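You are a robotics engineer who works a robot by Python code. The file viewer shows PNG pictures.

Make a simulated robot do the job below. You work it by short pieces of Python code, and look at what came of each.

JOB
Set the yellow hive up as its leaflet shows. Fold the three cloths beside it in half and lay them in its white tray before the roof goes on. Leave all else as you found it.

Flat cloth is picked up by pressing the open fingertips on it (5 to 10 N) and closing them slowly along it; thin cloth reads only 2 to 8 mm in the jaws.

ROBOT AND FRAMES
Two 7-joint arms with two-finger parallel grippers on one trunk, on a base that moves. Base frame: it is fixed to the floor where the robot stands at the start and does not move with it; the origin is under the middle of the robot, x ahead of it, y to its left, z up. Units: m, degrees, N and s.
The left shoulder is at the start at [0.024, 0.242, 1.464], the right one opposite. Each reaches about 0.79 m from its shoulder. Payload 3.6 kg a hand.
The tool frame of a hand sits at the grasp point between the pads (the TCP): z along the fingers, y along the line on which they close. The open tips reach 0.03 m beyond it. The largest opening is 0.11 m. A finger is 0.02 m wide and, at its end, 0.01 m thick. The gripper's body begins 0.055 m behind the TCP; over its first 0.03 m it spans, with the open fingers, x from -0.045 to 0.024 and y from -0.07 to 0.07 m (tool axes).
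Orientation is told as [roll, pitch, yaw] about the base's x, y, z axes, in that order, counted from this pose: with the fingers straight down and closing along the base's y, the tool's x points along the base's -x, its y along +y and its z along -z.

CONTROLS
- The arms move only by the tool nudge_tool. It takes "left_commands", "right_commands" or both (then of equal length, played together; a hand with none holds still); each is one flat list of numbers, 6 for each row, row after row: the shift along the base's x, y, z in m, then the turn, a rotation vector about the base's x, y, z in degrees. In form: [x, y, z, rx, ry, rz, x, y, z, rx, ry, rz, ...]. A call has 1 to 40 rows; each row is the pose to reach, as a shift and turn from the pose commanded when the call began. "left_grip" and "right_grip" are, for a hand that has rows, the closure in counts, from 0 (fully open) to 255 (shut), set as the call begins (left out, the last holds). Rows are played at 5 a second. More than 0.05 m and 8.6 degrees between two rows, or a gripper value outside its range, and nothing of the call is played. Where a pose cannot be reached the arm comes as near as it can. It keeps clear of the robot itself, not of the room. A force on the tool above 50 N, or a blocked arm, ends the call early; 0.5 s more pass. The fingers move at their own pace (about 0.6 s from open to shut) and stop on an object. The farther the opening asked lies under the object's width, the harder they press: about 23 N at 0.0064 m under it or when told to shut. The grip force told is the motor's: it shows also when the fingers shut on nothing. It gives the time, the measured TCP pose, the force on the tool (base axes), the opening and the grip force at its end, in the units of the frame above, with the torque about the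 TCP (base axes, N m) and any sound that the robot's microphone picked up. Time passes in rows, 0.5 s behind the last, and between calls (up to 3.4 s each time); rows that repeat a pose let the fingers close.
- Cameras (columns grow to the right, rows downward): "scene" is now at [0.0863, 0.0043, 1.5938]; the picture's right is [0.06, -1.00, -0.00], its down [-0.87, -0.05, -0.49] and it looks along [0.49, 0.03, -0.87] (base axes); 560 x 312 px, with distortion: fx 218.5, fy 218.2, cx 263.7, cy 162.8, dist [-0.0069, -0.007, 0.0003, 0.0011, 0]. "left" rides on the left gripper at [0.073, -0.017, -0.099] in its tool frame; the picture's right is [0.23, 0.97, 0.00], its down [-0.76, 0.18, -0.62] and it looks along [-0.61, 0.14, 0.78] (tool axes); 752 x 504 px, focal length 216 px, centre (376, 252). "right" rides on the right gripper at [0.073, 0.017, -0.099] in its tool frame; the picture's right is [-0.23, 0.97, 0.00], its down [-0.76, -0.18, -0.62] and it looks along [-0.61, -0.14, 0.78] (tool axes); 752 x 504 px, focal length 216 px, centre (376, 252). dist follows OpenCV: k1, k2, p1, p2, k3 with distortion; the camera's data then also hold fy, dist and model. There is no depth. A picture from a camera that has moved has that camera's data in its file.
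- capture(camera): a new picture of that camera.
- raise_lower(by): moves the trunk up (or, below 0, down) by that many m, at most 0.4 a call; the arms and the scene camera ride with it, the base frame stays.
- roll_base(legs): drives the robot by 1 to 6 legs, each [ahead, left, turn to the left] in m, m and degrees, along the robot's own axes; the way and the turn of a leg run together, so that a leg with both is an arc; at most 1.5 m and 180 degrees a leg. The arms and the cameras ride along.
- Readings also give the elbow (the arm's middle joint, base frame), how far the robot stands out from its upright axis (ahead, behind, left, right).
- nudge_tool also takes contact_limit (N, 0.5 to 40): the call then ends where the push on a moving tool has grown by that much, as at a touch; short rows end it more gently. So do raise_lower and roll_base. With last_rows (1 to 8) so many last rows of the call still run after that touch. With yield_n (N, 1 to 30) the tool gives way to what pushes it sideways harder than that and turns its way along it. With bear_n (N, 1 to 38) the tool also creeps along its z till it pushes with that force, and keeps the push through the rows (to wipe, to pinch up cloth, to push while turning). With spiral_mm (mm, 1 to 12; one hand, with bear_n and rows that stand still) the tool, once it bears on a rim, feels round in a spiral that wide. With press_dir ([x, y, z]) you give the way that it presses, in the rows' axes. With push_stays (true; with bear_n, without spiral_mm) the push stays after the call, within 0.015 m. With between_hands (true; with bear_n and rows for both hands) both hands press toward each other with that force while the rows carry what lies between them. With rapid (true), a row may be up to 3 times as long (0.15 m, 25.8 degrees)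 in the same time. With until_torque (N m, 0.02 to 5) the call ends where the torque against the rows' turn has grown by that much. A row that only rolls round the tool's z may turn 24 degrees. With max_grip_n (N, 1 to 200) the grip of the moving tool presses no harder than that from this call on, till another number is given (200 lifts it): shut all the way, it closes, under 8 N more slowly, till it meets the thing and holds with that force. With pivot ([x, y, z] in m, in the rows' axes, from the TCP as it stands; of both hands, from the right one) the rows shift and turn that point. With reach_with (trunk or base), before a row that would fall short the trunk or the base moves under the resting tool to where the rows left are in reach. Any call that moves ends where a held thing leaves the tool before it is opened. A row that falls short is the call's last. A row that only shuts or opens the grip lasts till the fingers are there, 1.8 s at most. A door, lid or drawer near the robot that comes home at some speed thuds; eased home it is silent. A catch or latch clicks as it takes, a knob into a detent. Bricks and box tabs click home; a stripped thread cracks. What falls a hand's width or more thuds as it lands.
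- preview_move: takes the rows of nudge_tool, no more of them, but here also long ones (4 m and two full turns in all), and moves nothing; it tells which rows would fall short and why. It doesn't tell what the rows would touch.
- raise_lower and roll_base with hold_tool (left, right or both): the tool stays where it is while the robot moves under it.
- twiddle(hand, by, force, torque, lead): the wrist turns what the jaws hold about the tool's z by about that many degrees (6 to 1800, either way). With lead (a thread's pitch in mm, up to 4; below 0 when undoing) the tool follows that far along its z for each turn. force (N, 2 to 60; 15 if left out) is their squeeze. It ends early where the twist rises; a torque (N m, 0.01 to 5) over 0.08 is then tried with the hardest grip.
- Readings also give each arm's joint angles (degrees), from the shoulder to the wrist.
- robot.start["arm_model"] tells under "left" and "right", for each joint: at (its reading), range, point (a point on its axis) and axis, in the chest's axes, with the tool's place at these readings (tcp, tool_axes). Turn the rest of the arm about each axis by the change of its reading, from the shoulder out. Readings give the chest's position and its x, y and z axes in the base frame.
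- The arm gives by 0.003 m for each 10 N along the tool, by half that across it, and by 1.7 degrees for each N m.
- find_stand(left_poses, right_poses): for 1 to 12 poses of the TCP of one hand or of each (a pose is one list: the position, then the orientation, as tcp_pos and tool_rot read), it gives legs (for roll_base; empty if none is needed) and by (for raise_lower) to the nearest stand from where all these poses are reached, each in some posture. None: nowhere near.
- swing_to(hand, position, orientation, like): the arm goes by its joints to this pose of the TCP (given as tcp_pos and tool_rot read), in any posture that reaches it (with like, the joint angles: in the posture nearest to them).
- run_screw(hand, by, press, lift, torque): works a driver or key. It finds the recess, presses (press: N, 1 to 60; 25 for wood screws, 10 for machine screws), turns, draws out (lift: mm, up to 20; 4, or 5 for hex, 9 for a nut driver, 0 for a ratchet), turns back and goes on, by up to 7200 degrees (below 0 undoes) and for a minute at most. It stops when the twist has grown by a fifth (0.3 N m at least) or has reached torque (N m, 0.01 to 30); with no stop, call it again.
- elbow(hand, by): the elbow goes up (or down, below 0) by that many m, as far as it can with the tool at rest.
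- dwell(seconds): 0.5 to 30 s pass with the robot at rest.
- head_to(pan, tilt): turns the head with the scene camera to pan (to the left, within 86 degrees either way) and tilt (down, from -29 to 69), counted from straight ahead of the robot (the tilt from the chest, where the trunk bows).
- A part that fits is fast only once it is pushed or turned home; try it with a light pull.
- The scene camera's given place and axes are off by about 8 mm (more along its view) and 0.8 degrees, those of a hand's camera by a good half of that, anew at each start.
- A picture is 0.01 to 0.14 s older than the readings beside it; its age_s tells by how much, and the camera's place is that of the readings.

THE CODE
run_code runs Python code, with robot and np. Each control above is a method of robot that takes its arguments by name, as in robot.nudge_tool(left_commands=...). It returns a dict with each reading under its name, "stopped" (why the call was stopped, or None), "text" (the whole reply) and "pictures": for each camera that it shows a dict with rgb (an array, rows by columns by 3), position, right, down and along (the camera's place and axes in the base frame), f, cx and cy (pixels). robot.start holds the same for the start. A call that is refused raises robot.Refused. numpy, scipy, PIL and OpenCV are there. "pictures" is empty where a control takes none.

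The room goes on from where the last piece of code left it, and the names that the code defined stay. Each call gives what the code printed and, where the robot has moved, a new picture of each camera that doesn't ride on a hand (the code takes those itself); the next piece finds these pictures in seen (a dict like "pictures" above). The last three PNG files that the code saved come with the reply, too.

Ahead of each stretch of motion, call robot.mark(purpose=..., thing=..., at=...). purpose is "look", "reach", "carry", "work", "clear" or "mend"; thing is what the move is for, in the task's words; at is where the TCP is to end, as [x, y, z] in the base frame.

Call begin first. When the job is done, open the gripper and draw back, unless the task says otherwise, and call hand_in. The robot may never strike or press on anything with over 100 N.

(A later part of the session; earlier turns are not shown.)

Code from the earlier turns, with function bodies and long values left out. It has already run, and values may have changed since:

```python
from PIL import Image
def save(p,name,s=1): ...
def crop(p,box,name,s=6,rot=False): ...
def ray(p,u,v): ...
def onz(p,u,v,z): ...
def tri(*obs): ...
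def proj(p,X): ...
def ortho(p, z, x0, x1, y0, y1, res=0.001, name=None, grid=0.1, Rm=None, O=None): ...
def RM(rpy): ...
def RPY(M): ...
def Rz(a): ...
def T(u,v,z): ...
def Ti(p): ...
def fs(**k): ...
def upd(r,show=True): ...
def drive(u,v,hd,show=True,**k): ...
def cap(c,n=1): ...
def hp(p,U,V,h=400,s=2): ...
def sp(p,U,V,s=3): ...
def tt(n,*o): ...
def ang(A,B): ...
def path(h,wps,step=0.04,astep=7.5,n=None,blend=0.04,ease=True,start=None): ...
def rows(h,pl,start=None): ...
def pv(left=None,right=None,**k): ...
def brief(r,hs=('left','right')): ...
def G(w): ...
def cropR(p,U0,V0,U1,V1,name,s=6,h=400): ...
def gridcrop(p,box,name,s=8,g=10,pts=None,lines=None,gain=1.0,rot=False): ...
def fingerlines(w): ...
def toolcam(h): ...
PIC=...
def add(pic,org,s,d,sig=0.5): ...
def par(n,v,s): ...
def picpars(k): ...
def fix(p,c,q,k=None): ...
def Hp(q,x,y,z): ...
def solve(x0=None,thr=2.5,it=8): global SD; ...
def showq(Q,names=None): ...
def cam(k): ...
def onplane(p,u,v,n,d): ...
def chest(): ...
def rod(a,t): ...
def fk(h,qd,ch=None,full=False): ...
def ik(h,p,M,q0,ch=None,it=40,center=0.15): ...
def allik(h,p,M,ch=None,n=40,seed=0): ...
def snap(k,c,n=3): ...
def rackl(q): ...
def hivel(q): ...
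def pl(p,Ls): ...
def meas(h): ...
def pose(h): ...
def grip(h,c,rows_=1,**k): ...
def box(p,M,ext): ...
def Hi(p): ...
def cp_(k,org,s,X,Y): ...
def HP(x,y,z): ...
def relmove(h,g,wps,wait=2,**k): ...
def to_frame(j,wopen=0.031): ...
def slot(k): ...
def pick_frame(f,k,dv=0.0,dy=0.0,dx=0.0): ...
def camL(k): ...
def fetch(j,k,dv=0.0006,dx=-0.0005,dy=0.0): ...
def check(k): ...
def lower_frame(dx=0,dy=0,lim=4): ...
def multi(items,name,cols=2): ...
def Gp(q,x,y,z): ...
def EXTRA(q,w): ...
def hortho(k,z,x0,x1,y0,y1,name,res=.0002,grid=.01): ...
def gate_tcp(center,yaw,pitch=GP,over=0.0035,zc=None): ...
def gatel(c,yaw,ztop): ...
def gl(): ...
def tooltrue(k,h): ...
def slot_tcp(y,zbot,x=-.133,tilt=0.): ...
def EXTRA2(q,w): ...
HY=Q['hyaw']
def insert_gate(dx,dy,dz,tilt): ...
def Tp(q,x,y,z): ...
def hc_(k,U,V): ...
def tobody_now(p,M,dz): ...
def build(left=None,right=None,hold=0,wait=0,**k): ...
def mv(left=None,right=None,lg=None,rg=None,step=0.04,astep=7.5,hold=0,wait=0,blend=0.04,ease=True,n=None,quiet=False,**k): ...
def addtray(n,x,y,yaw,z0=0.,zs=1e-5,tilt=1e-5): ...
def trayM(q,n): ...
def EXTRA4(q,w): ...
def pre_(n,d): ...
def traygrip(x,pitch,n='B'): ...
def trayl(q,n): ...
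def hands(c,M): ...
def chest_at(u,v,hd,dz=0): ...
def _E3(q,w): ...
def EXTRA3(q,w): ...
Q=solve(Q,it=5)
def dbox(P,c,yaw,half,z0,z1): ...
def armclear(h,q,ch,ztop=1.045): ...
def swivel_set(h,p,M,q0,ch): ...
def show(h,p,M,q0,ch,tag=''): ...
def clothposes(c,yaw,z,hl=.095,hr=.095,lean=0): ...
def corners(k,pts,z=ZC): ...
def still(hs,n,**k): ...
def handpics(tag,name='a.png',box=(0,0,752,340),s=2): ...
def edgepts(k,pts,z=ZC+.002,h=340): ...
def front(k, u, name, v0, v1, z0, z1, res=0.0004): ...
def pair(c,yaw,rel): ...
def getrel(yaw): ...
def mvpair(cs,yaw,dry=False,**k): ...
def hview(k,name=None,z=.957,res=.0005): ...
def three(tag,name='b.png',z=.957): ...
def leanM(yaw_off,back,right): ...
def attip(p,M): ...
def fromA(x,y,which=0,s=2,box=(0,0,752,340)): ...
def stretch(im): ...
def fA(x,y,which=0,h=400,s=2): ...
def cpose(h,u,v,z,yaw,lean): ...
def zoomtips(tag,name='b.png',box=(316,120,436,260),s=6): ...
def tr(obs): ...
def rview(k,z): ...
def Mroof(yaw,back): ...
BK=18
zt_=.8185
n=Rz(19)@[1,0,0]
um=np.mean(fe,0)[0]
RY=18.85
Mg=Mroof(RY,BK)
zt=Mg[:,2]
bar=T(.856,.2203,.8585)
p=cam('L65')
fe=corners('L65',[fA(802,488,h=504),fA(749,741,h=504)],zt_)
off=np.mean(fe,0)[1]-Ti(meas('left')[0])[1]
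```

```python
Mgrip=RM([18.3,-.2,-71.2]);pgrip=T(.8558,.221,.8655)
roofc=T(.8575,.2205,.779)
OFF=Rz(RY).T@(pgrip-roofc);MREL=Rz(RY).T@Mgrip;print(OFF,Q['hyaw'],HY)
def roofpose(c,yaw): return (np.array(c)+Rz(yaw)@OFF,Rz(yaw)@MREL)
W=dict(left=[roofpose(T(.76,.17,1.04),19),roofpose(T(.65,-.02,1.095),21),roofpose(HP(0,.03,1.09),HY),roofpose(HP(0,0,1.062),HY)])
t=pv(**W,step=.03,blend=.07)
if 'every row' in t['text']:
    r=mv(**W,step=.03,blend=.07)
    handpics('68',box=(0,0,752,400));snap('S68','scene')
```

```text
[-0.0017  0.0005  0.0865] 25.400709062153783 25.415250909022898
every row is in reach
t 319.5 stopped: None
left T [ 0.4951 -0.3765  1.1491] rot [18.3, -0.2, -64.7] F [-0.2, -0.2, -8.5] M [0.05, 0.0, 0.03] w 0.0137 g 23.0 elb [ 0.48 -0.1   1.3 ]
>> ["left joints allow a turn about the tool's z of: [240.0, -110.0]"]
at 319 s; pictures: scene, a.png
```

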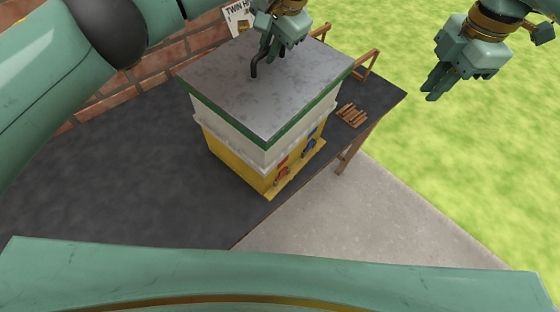

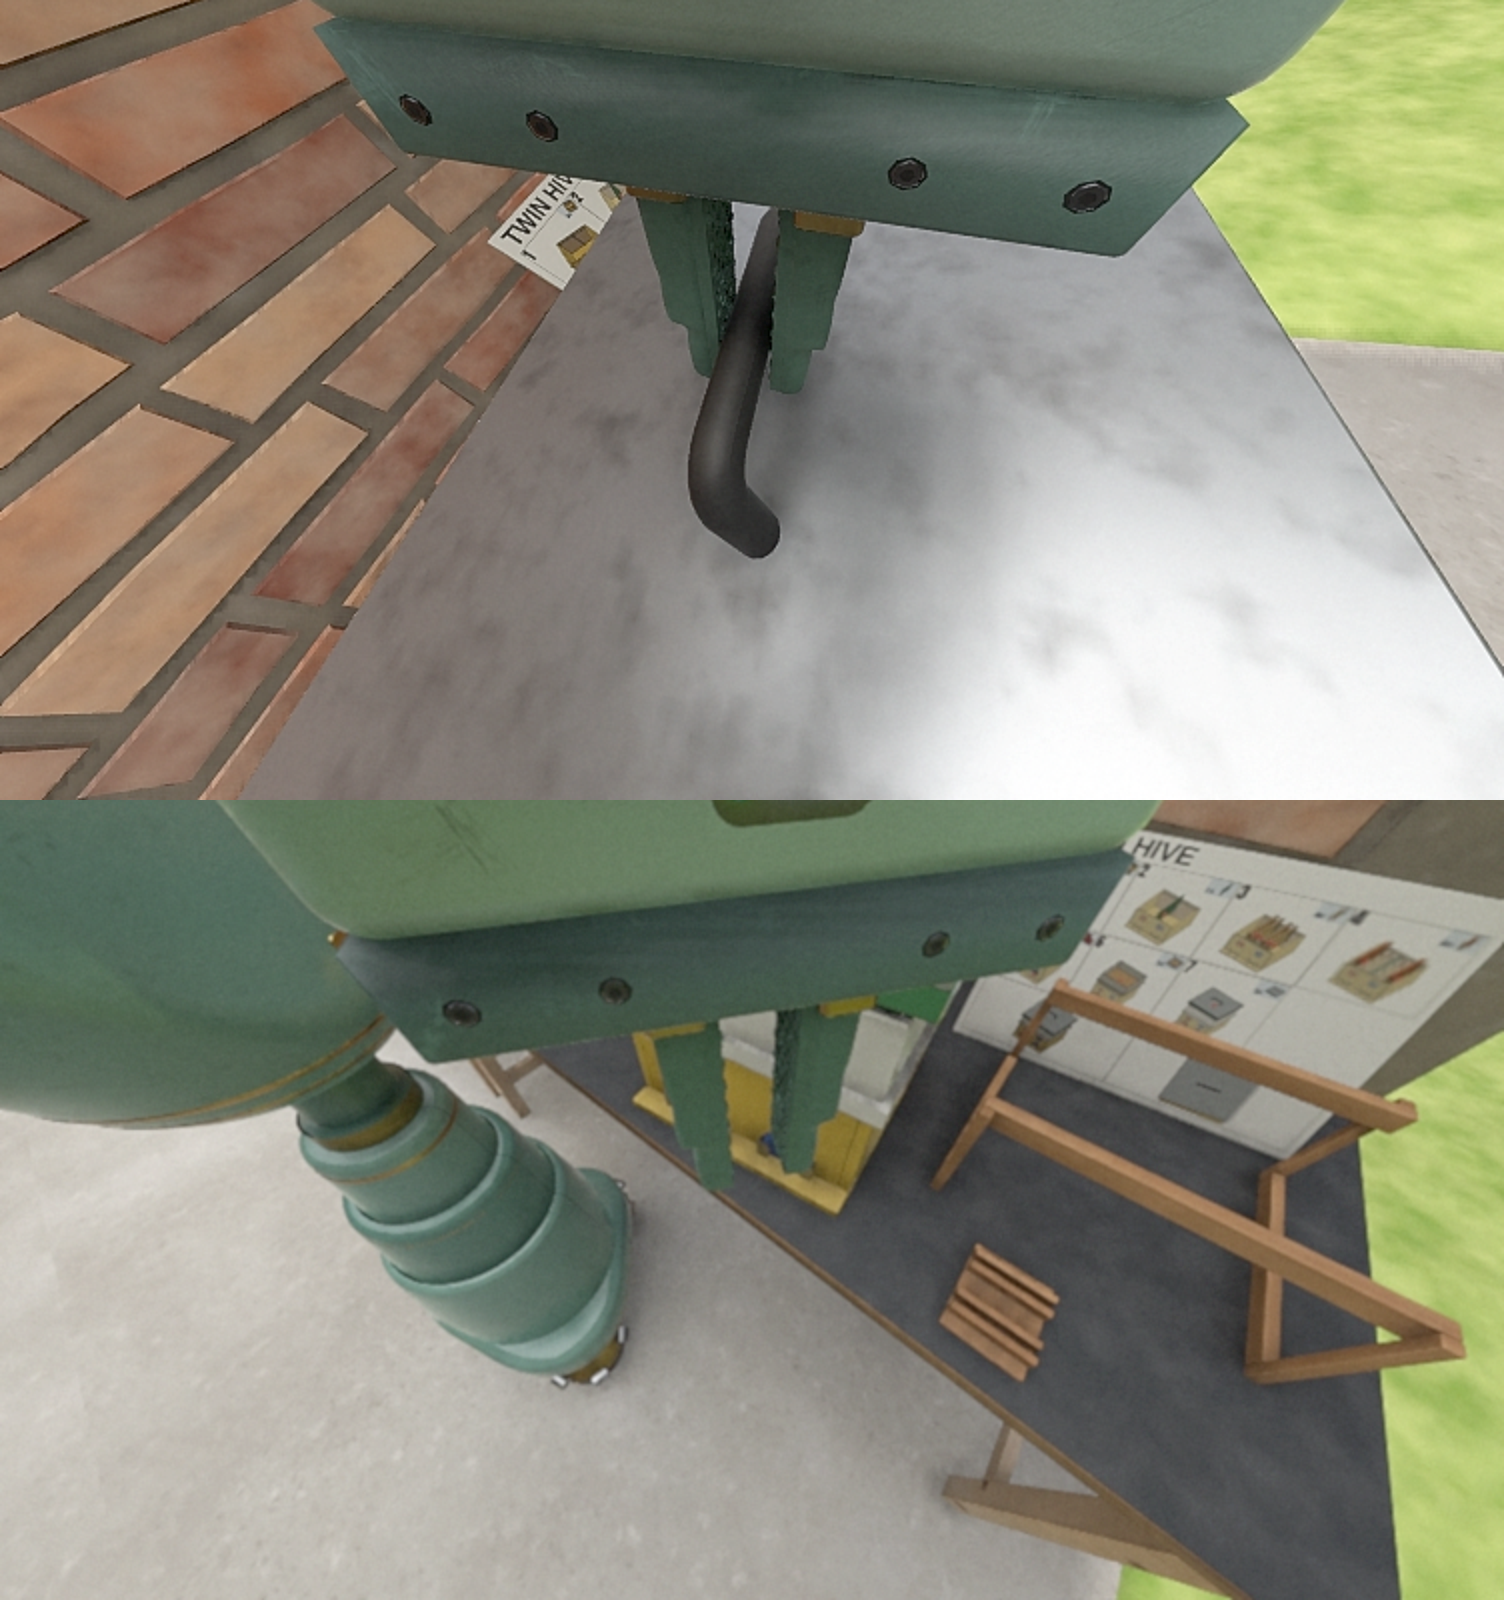

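```python
def rect(c,yaw,hx,hy,z):
    return [np.array([c[0],c[1],0])+Rz(yaw)@[sx*hx,sy*hy,0]+[0,0,z] for sx,sy in((-1,1),(1,1),(1,-1),(-1,-1))]
def lines_of(p,Rs):
    L=[]
    for R_ in Rs:
        uv=proj(p,np.array(R_))
        L+=[(uv[i],uv[(i+1)%4]) for i in range(4)]
    return L
P,M=meas('left');Rr=M@MREL.T;cr_=P-Rr@OFF;print(Hi(cr_),RPY(Rr@RM([0,0,0])))
def roofrect(hx,hy,z): return [cr_+Rr@[sx*hx,sy*hy,z] for sx,sy in((-1,1),(1,1),(1,-1),(-1,-1))]
hc=HP(0,0,0)
gridcrop(cam('S64'),(170,20,370,190),'a.png',7,10,lines=lines_of(cam('S64'),[rect(hc,HY,.129,.154,1.043)]),gain=1.1)
gridcrop(cam('S68'),(165,10,365,190),'b.png',7,10,lines=lines_of(cam('S68'),[roofrect(.1385,.166,.0395)]),gain=1.1)
ims=[]
for k in('R64','R68'):
    gridcrop(cam(k),(255,240,335,320),'c.png',9,10,lines=lines_of(cam(k),[rect(hc,HY,.129,.154,1.043)] if k=='R64' else [roofrect(.141,.166,.0)]),gain=1.3);ims.append(Image.open('c.png').copy())
a=Image.new('RGB',(1440,720));a.paste(ims[0],(0,0));a.paste(ims[1],(720,0));a.save('c.png')
```

```text
[0.0001 0.0002 1.0626] [ 0.    0.   25.35]
at 319 s; pictures: a.png, b.png, c.png
```

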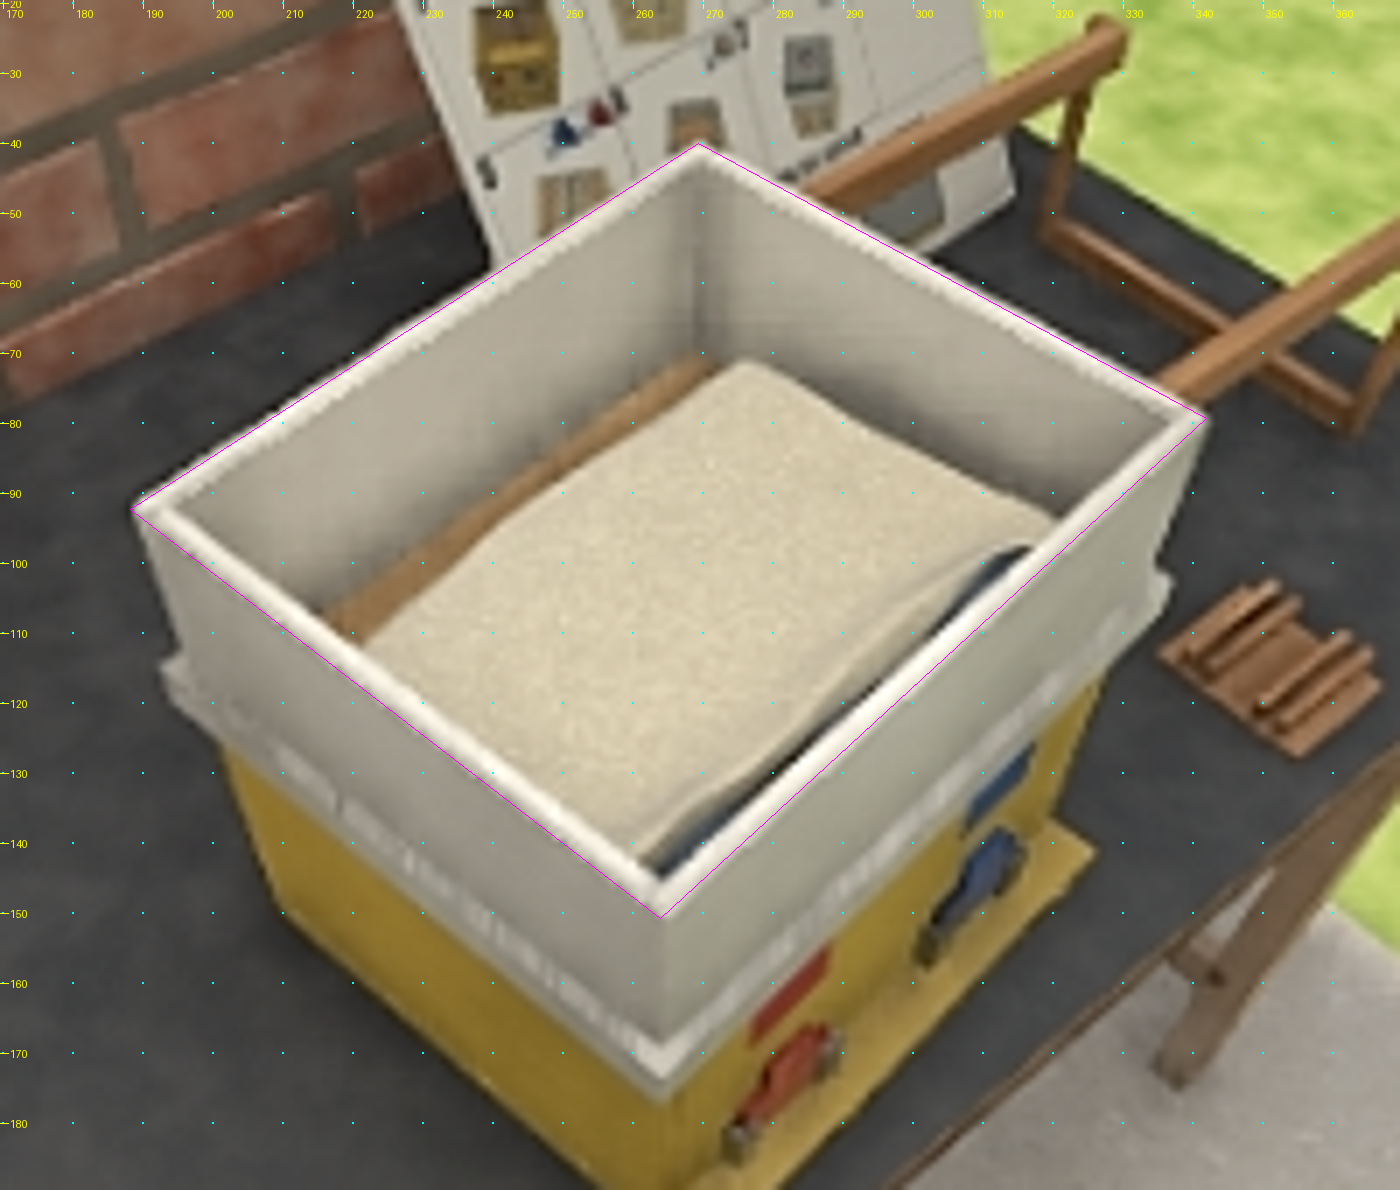

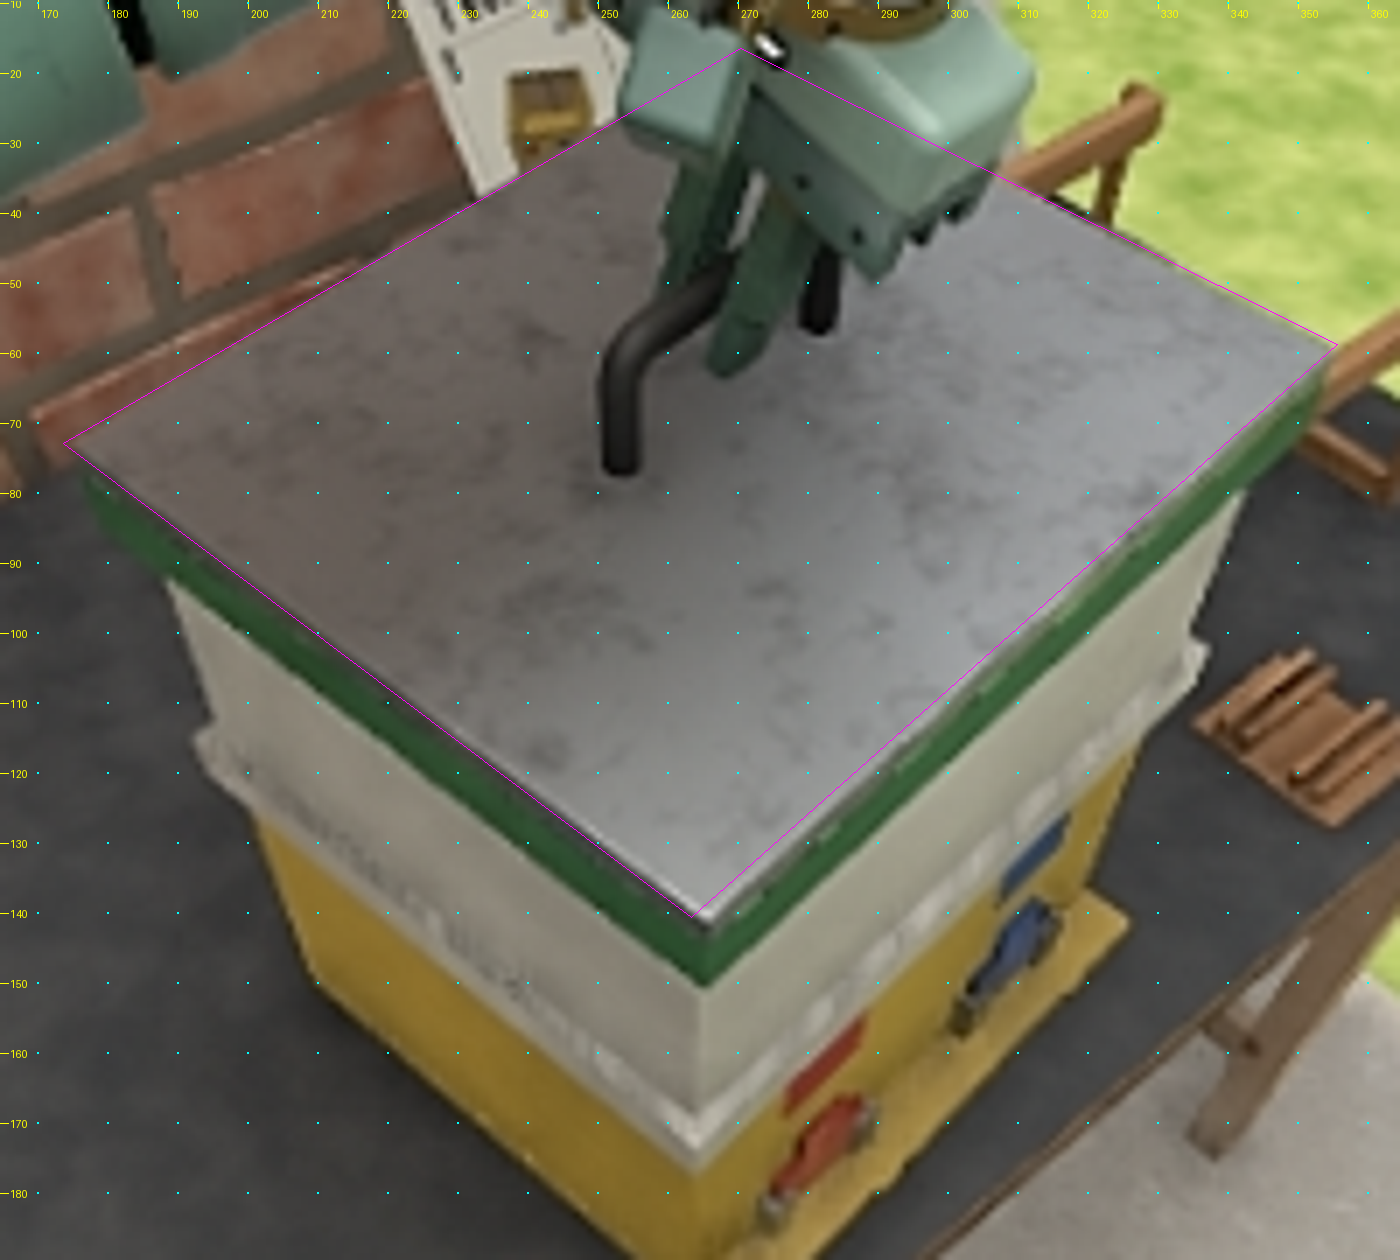

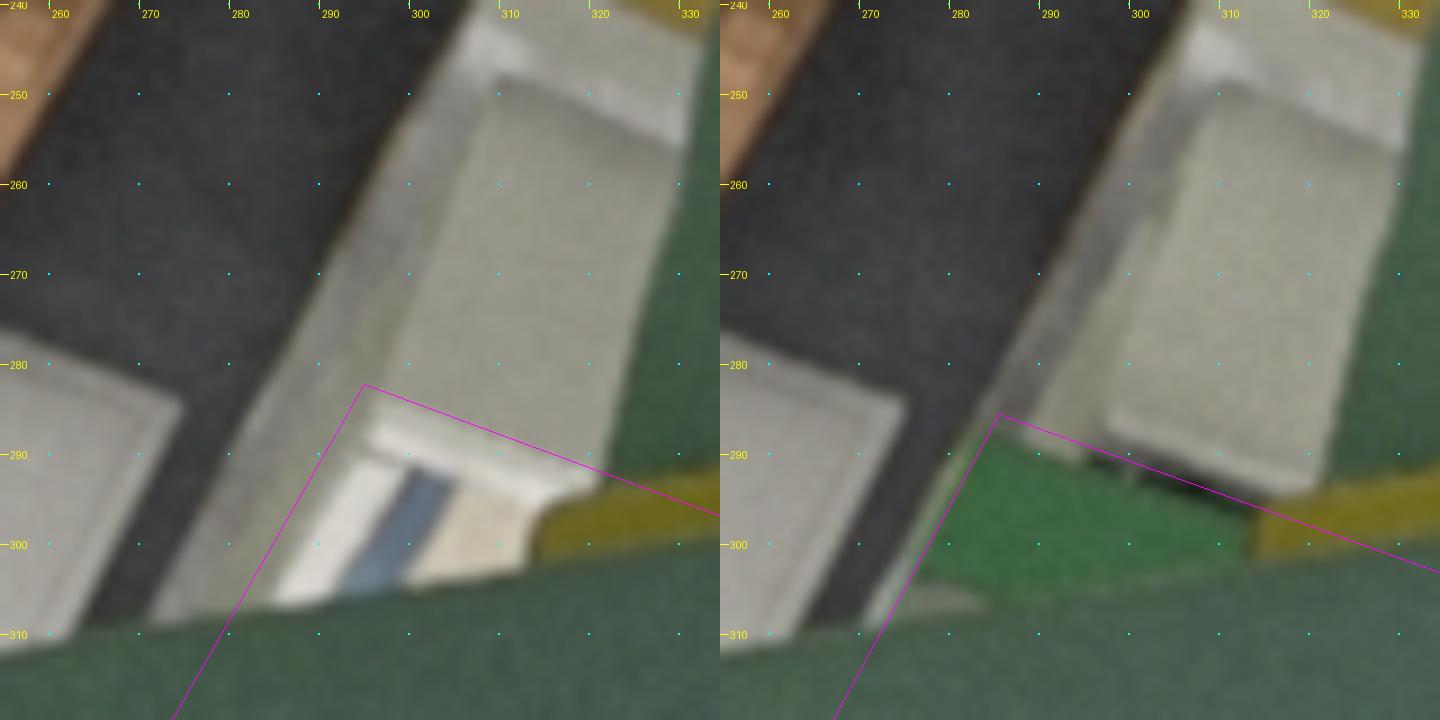

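```python
from scipy.ndimage import map_coordinates
from scipy.optimize import least_squares
def edgepts(p,A,B,t0=.1,t1=.9,n=25,rng=2.5,feat=None,sign=0):
    img=p['rgb'].astype(float);F=feat(img) if feat else img.mean(2)
    out=[]
    for t in np.linspace(t0,t1,n):
        X=A+(B-A)*t;uv=proj(p,np.array([X,X+(B-A)*.01]));d=uv[1]-uv[0];d/=np.linalg.norm(d);nn=np.array([-d[1],d[0]])
        s=np.arange(-rng,rng+.01,.1);prof=np.mean([map_coordinates(F,[uv[0,1]+s*nn[1]+k*d[1],uv[0,0]+s*nn[0]+k*d[0]],order=3) for k in(-1,0,1)],0)
        g=np.gradient(prof);g=np.abs(g) if sign==0 else g*sign;i=g.argmax()
        if 1<i<len(s)-2: out.append((uv[0]+s[i]*nn,s[i]))
    return out
p=cam('S68')
B_=roofrect(.141,.166,0);T_=roofrect(.1385,.166,.0395);G_=roofrect(.141,.166,.03)
# order: near-left, far-left, far-right, near-right
green=lambda im:(im[...,1]-(im[...,0]+im[...,2])/2)
E={'bot left':(('B',0,1),edgepts(p,B_[0],B_[1],.05,.75)),'bot near':(('B',0,3),edgepts(p,B_[0],B_[3],.05,.8)),
   'top far':(('T',1,2),edgepts(p,T_[1],T_[2],.45,.72,n=12)),'top far2':(('T',1,2),edgepts(p,T_[1],T_[2],.05,.4,n=12,feat=lambda im:im[...,0]-im[...,2])),
   'top right':(('T',2,3),edgepts(p,T_[2],T_[3],.72,.95,n=10,feat=green))}
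for k,(w,e) in E.items(): print(k,np.round([x[1] for x in e],1))
def res(x,full=False):
    c=cr_+Rz(HY)@[x[0],x[1],x[2]];R_=Rz(x[3])@Rr;o=[]
    for k,((kind,i,j),e) in E.items():
        hx,z=(.141,0) if kind=='B' else(.1385,.0395)
        C=[c+R_@[sx*hx,sy*.166,z] for sx,sy in((-1,1),(1,1),(1,-1),(-1,-1))]
        for uv,_ in e:
            oo,d=ray(p,*uv);nn=np.cross(C[j]-C[i],d);nn/=np.linalg.norm(nn);o.append((C[i]-oo)@nn*1000)
    return np.array(o+[x[2]*1000/1.0])
s=least_squares(res,[0,0,0,0],loss='soft_l1',f_scale=.7,x_scale=[.001,.001,.001,.3]);print('roof dx,dy,dz,dyaw',s.x,np.abs(s.fun).mean())
# tray in S64
p4=cam('S64');C0=rect(hc,HY,.129,.154,1.043)
E2=[((1,2),edgepts(p4,C0[1],C0[2],.05,.5)),((2,3),edgepts(p4,C0[2],C0[3],.35,.85))]
for w,e in E2: print(np.round([x[1] for x in e],1))
for k in('S64','S68'):
    pp=cam(k);S0_=rect(hc,HY,.129,.154,.965);S1_=rect(hc,HY,.129,.154,1.02)
    print(k,[np.round(np.median([x[1] for x in edgepts(pp,S0_[i],S1_[i],.1,.9,n=9)]),2) for i in(1,3,0)])
```

```text
bot left [2.1 1.8 1.7 1.7 1.7 1.6 1.6 1.6 1.7 1.7 1.8 1.7 1.5 1.6 1.7 1.8 1.8 1.6
 1.6 1.7 1.7 1.6 1.6 1.6 1.5]
bot near [-0.4 -0.2 -0.3 -0.4 -0.5 -0.5 -0.5 -0.6 -0.6 -0.6 -0.6 -0.8 -0.7 -0.7
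 -0.8 -0.8 -0.8 -0.8 -0.9 -0.9 -1.  -0.9 -0.9 -1.  -1.1]
top far [-0.7 -0.6 -0.1 -0.3 -0.1 -0.3 -0.3 -0.5 -0.5 -2.3 -0.3]
top far2 [ 0.3  0.2  0.3  0.4  0.3  0.3 -0.2  0.1  0.   0.   0.1  0.1]
top right [-0.2  0.1  0.4  0.4  0.4  0.3  0.5  0.3  0.4  0.5]
roof dx,dy,dz,dyaw [ 0.003  -0.0049 -0.0024  0.2868] 0.5948855379115183
[-0.4 -0.4 -0.5 -0.5 -0.5 -0.5 -0.4 -0.3 -0.3 -0.3 -0.4 -0.5 -0.5 -0.5
 -0.4 -0.2 -0.3 -0.3 -0.4 -0.6 -0.7 -0.7 -0.7 -0.6 -0.5]
[-0.7 -0.7 -0.7 -0.7 -0.7 -0.6 -0.7 -0.7 -0.7 -0.6 -0.6 -0.6 -0.6 -0.7
 -0.7 -0.8 -0.8 -0.7 -0.6 -0.6 -0.5 -0.6 -0.6 -0.7 -0.6]
S64 [np.float64(0.0), np.float64(0.6), np.float64(0.7)]
S68 [np.float64(0.0), np.float64(0.7), np.float64(0.7)]
at 319 s; pictures: none, as the robot has not moved
```

```python
DX,DY,DYAW=-.0015,.0035,-.2
r=mv(left=[roofpose(HP(DX,DY,1.052),HY+DYAW)],step=.005)
snap('S69','scene',3);snap('R69','right',3);snap('L69','left',2)
P,M=meas('left');Rr=M@MREL.T;cr_=P-Rr@OFF;print(Hi(cr_))
def idealrect(hx,hy,z): return rect(hc,HY,hx,hy,cr_[2]+z)
gridcrop(cam('S69'),(165,10,365,190),'b.png',7,10,lines=lines_of(cam('S69'),[idealrect(.1385,.166,.0395),idealrect(.141,.166,0)]),gain=1.1)
ims=[]
for k in('R64','R69'):
    gridcrop(cam(k),(265,235,335,315),'c.png',10,10,lines=lines_of(cam(k),[rect(hc,HY,.129,.154,1.043),rect(hc,HY,.129,.154,.965)]+([] if k=='R64' else [idealrect(.141,.166,.0)])),gain=1.3);ims.append(Image.open('c.png').copy())
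a=Image.new('RGB',(1400,800));a.paste(ims[0],(0,0));a.paste(ims[1],(700,0));a.save('c.png')
a=np.stack([PIC['L66'][1]['rgb'].mean(2),PIC['L69'][1]['rgb'].mean(2),PIC['L69'][1]['rgb'].mean(2)],2).astype('uint8');Image.fromarray(a).rotate(180).resize((1128,756)).save('a.png')
```

```text
t 321.3 stopped: None
left T [ 0.4933 -0.3732  1.1397] rot [18.4, -0.1, -64.7] F [0.0, -0.4, -8.5] M [0.09, 0.02, 0.04] w 0.0137 g 22.7 elb [ 0.48 -0.09  1.29]
>> ["left joints allow a turn about the tool's z of: [240.0, -110.0]"]
[-0.0012  0.0038  1.0532]
at 321 s; pictures: scene, b.png, c.png, a.png
```

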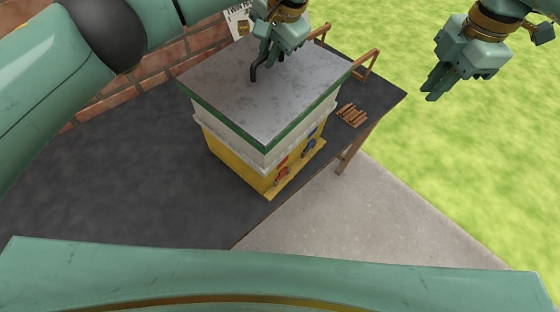

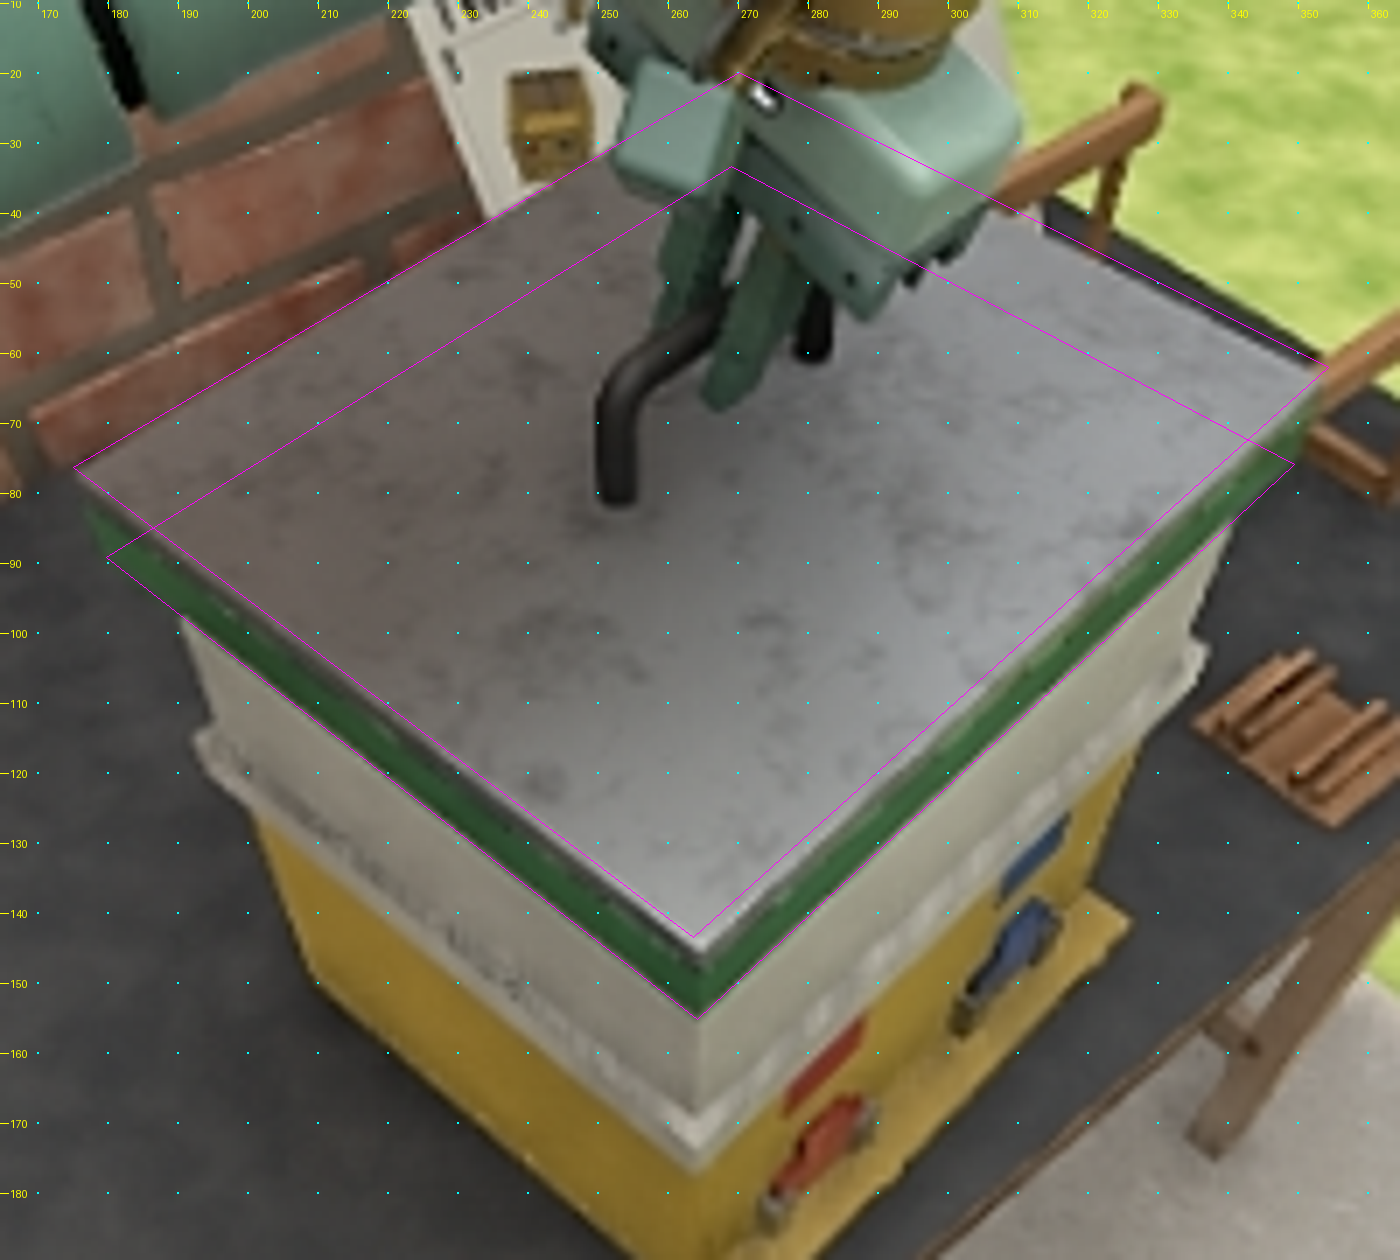

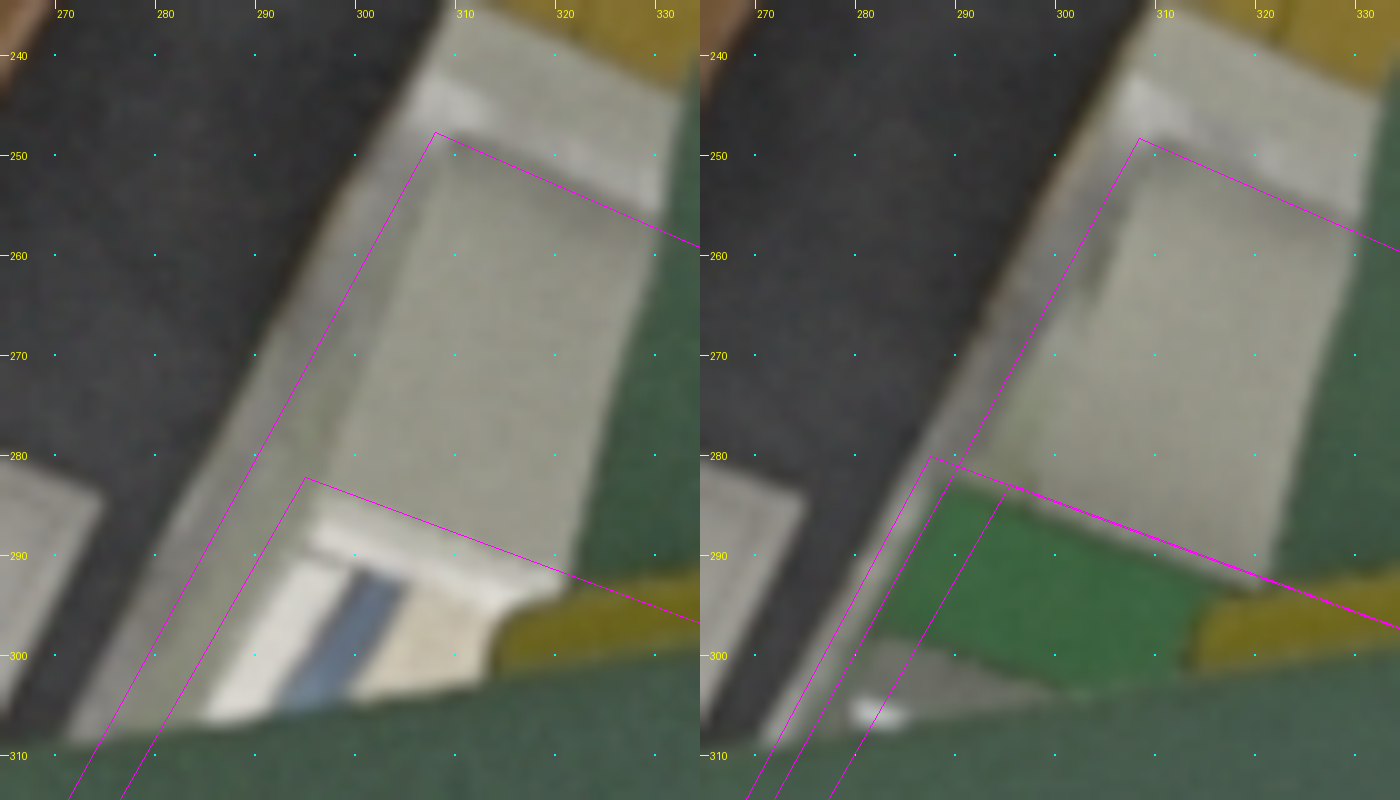

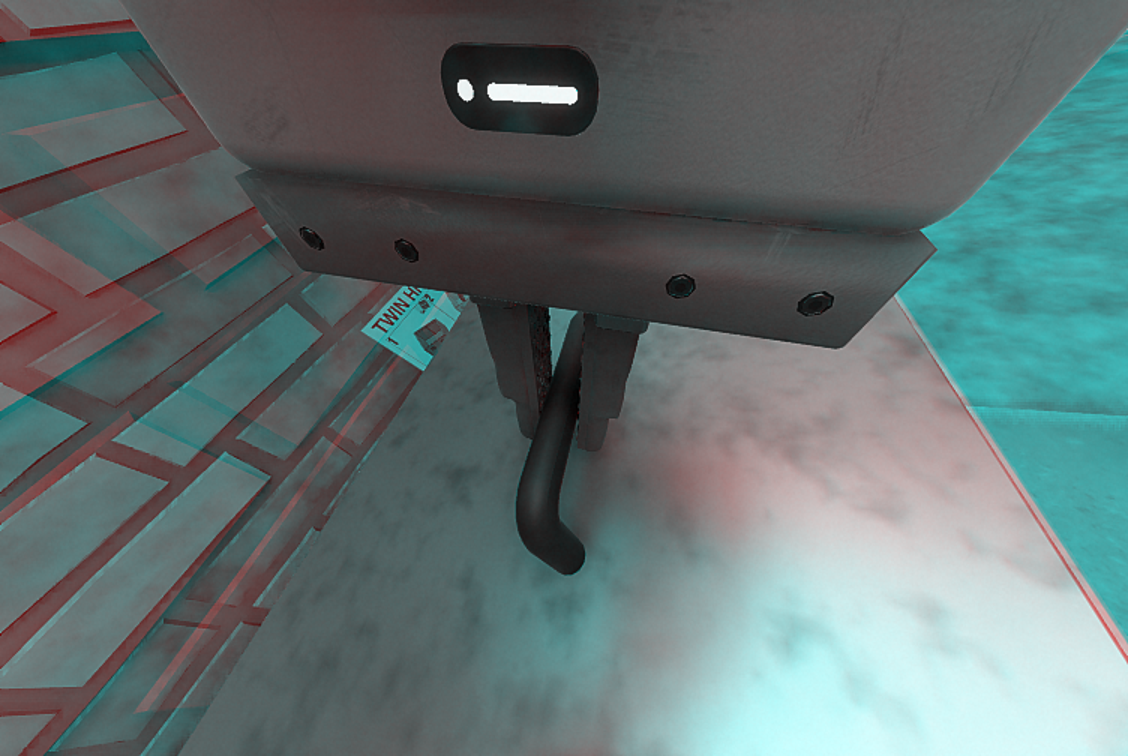

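```python
r=mv(left=[roofpose(HP(DX+.0005,DY-.0005,1.006),HY+DYAW)],step=.004,contact_limit=5)
P,M=meas('left');Rr=M@MREL.T;cr_=P-Rr@OFF;print(Hi(cr_))
snap('S70','scene',2);snap('R70','right',2);snap('L70','left',2)
gridcrop(cam('S70'),(165,10,365,190),'b.png',7,10,lines=lines_of(cam('S70'),[idealrect(.1385,.166,.0395)]),gain=1.1)
```

```text
t 324.0 stopped: stopped in row 11 (left hand): the force on the tool changed by as much as was asked; the commanded pose now lies on the row's line, as far along as the tool got
left T [ 0.4932 -0.3738  1.1088] rot [18.3, -0.1, -64.8] F [-0.1, -0.4, -7.8] M [0.04, -0.01, -0.01] w 0.0137 g 23.2 elb [ 0.48 -0.09  1.27]
>> ["left joints allow a turn about the tool's z of: [230.0, -110.0]", "stopped in row 11 (left hand): the force on the tool changed by as much as was asked; the commanded pose now lies on the row's line, as far along as the tool got"]
[-0.0016  0.0032  1.0223]
at 324 s; pictures: scene, b.png
```

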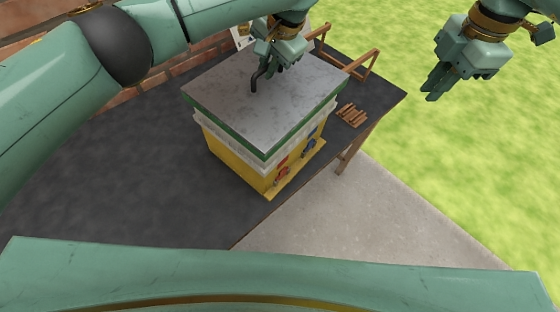

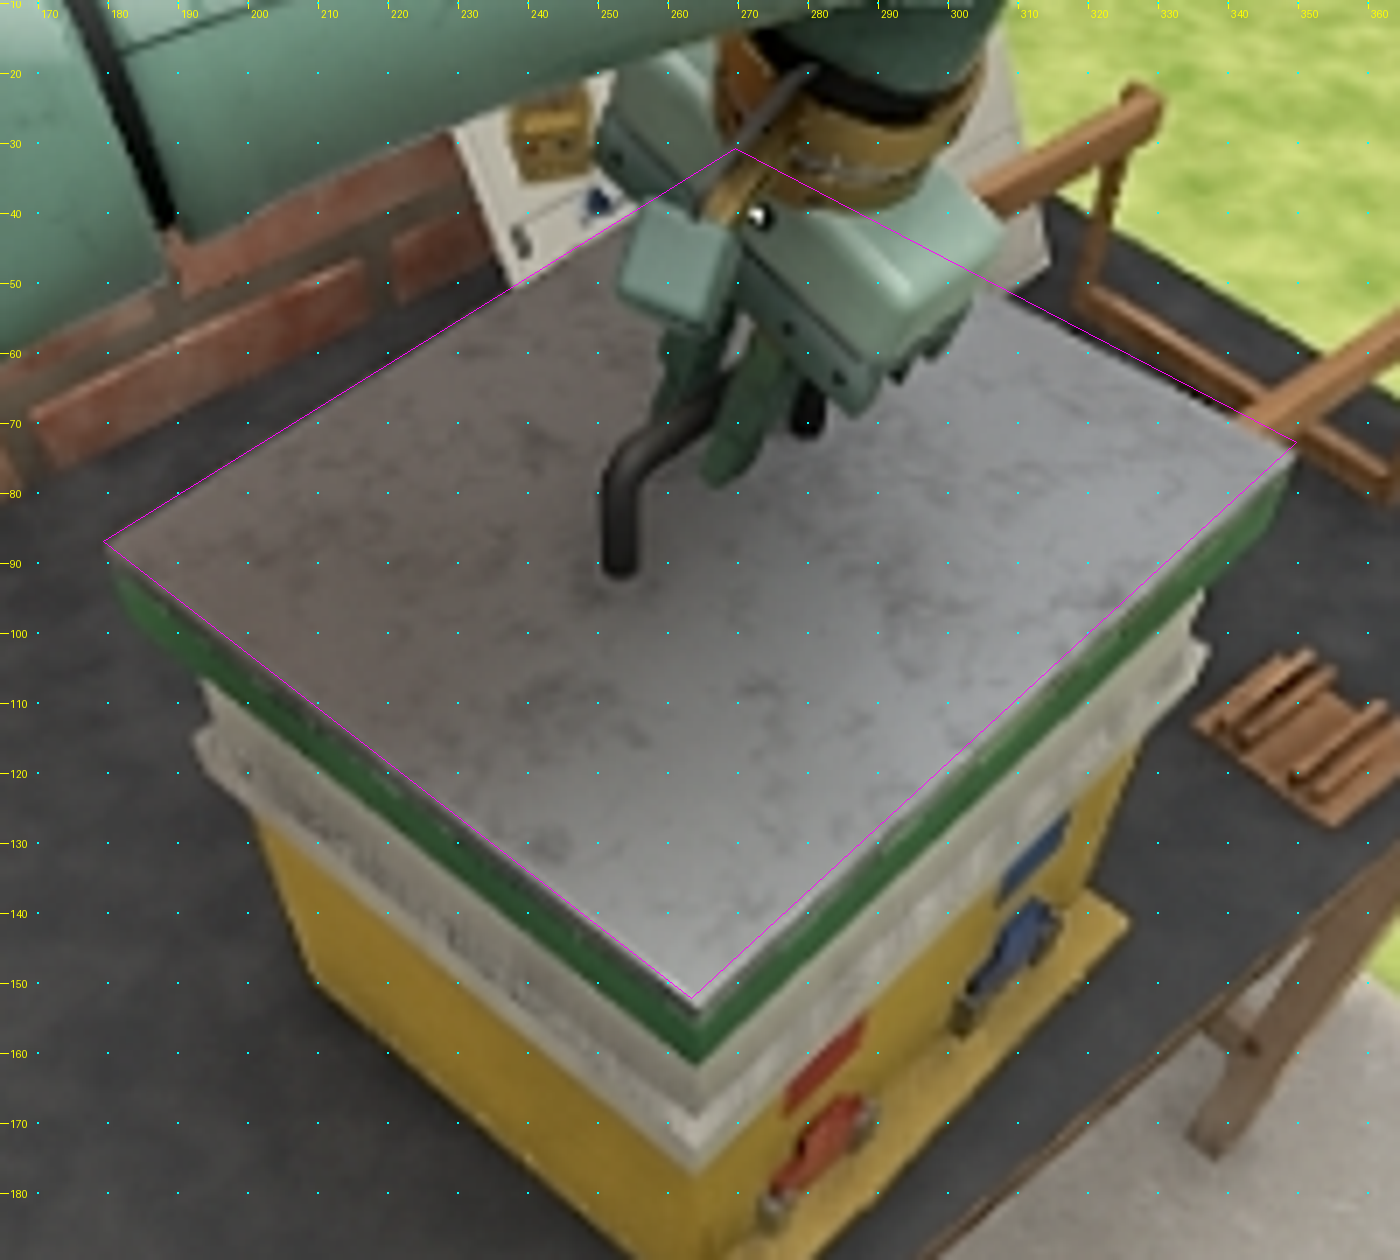

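```python
CMD={}
P,M=meas('left')
r=mv(left=[(P-[0,0,.009],M)],step=.0015,contact_limit=12,ease=False)
P,M=meas('left');Rr=M@MREL.T;cr_=P-Rr@OFF;print(Hi(cr_))
snap('S71','scene',2);snap('L71','left',2)
```

```text
t 325.5 stopped: stopped in row 5 (left hand): the force on the tool changed by as much as was asked; the commanded pose now lies on the row's line, as far along as the tool got
left T [ 0.4929 -0.3737  1.1088] rot [18.3, -0.1, -64.8] F [-0.7, -0.3, -6.9] M [0.02, -0.04, -0.03] w 0.0137 g 23.1 elb [ 0.48 -0.09  1.27]
>> ["left joints allow a turn about the tool's z of: [230.0, -110.0]", "stopped in row 5 (left hand): the force on the tool changed by as much as was asked; the commanded pose now lies on the row's line, as far along as the tool got"]
[-0.0018  0.0034  1.0223]
at 325 s; pictures: scene
```

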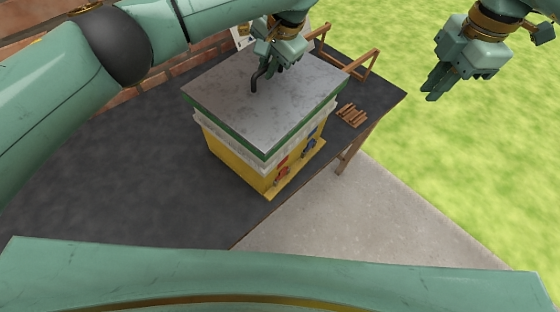

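```python
CMD={}
P,M=meas('left');zt=M[:,2]
end=P-zt*.09+Rz(HY)@[-.07,.12,.04]
robot.mark(purpose='clear',thing='roof',at=[float(x) for x in end])
W=dict(left=[(P-zt*.07,M),(end,M)])
t=pv(**W)
r=mv(**W,lg=G(.045),wait=3,step=.025,blend=.03)
handpics('72',box=(0,0,752,400));snap('S72','scene',3)
gridcrop(cam('S72'),(165,20,365,210),'b.png',6,10,lines=lines_of(cam('S72'),[rect(hc,HY,.1385,.166,1.0595)]),gain=1.1)
```

```text
every row is in reach
t 329.4 stopped: None
left T [ 0.3825 -0.2651  1.2338] rot [18.4, 0.0, -64.7] F [-0.1, -0.2, -0.3] M [0.04, -0.04, 0.03] w 0.0447 g 0.0 elb [ 0.51 -0.05  1.4 ]
>> ["left joints allow a turn about the tool's z of: [290.0, -130.0]"]
at 329 s; pictures: scene, a.png, b.png
```

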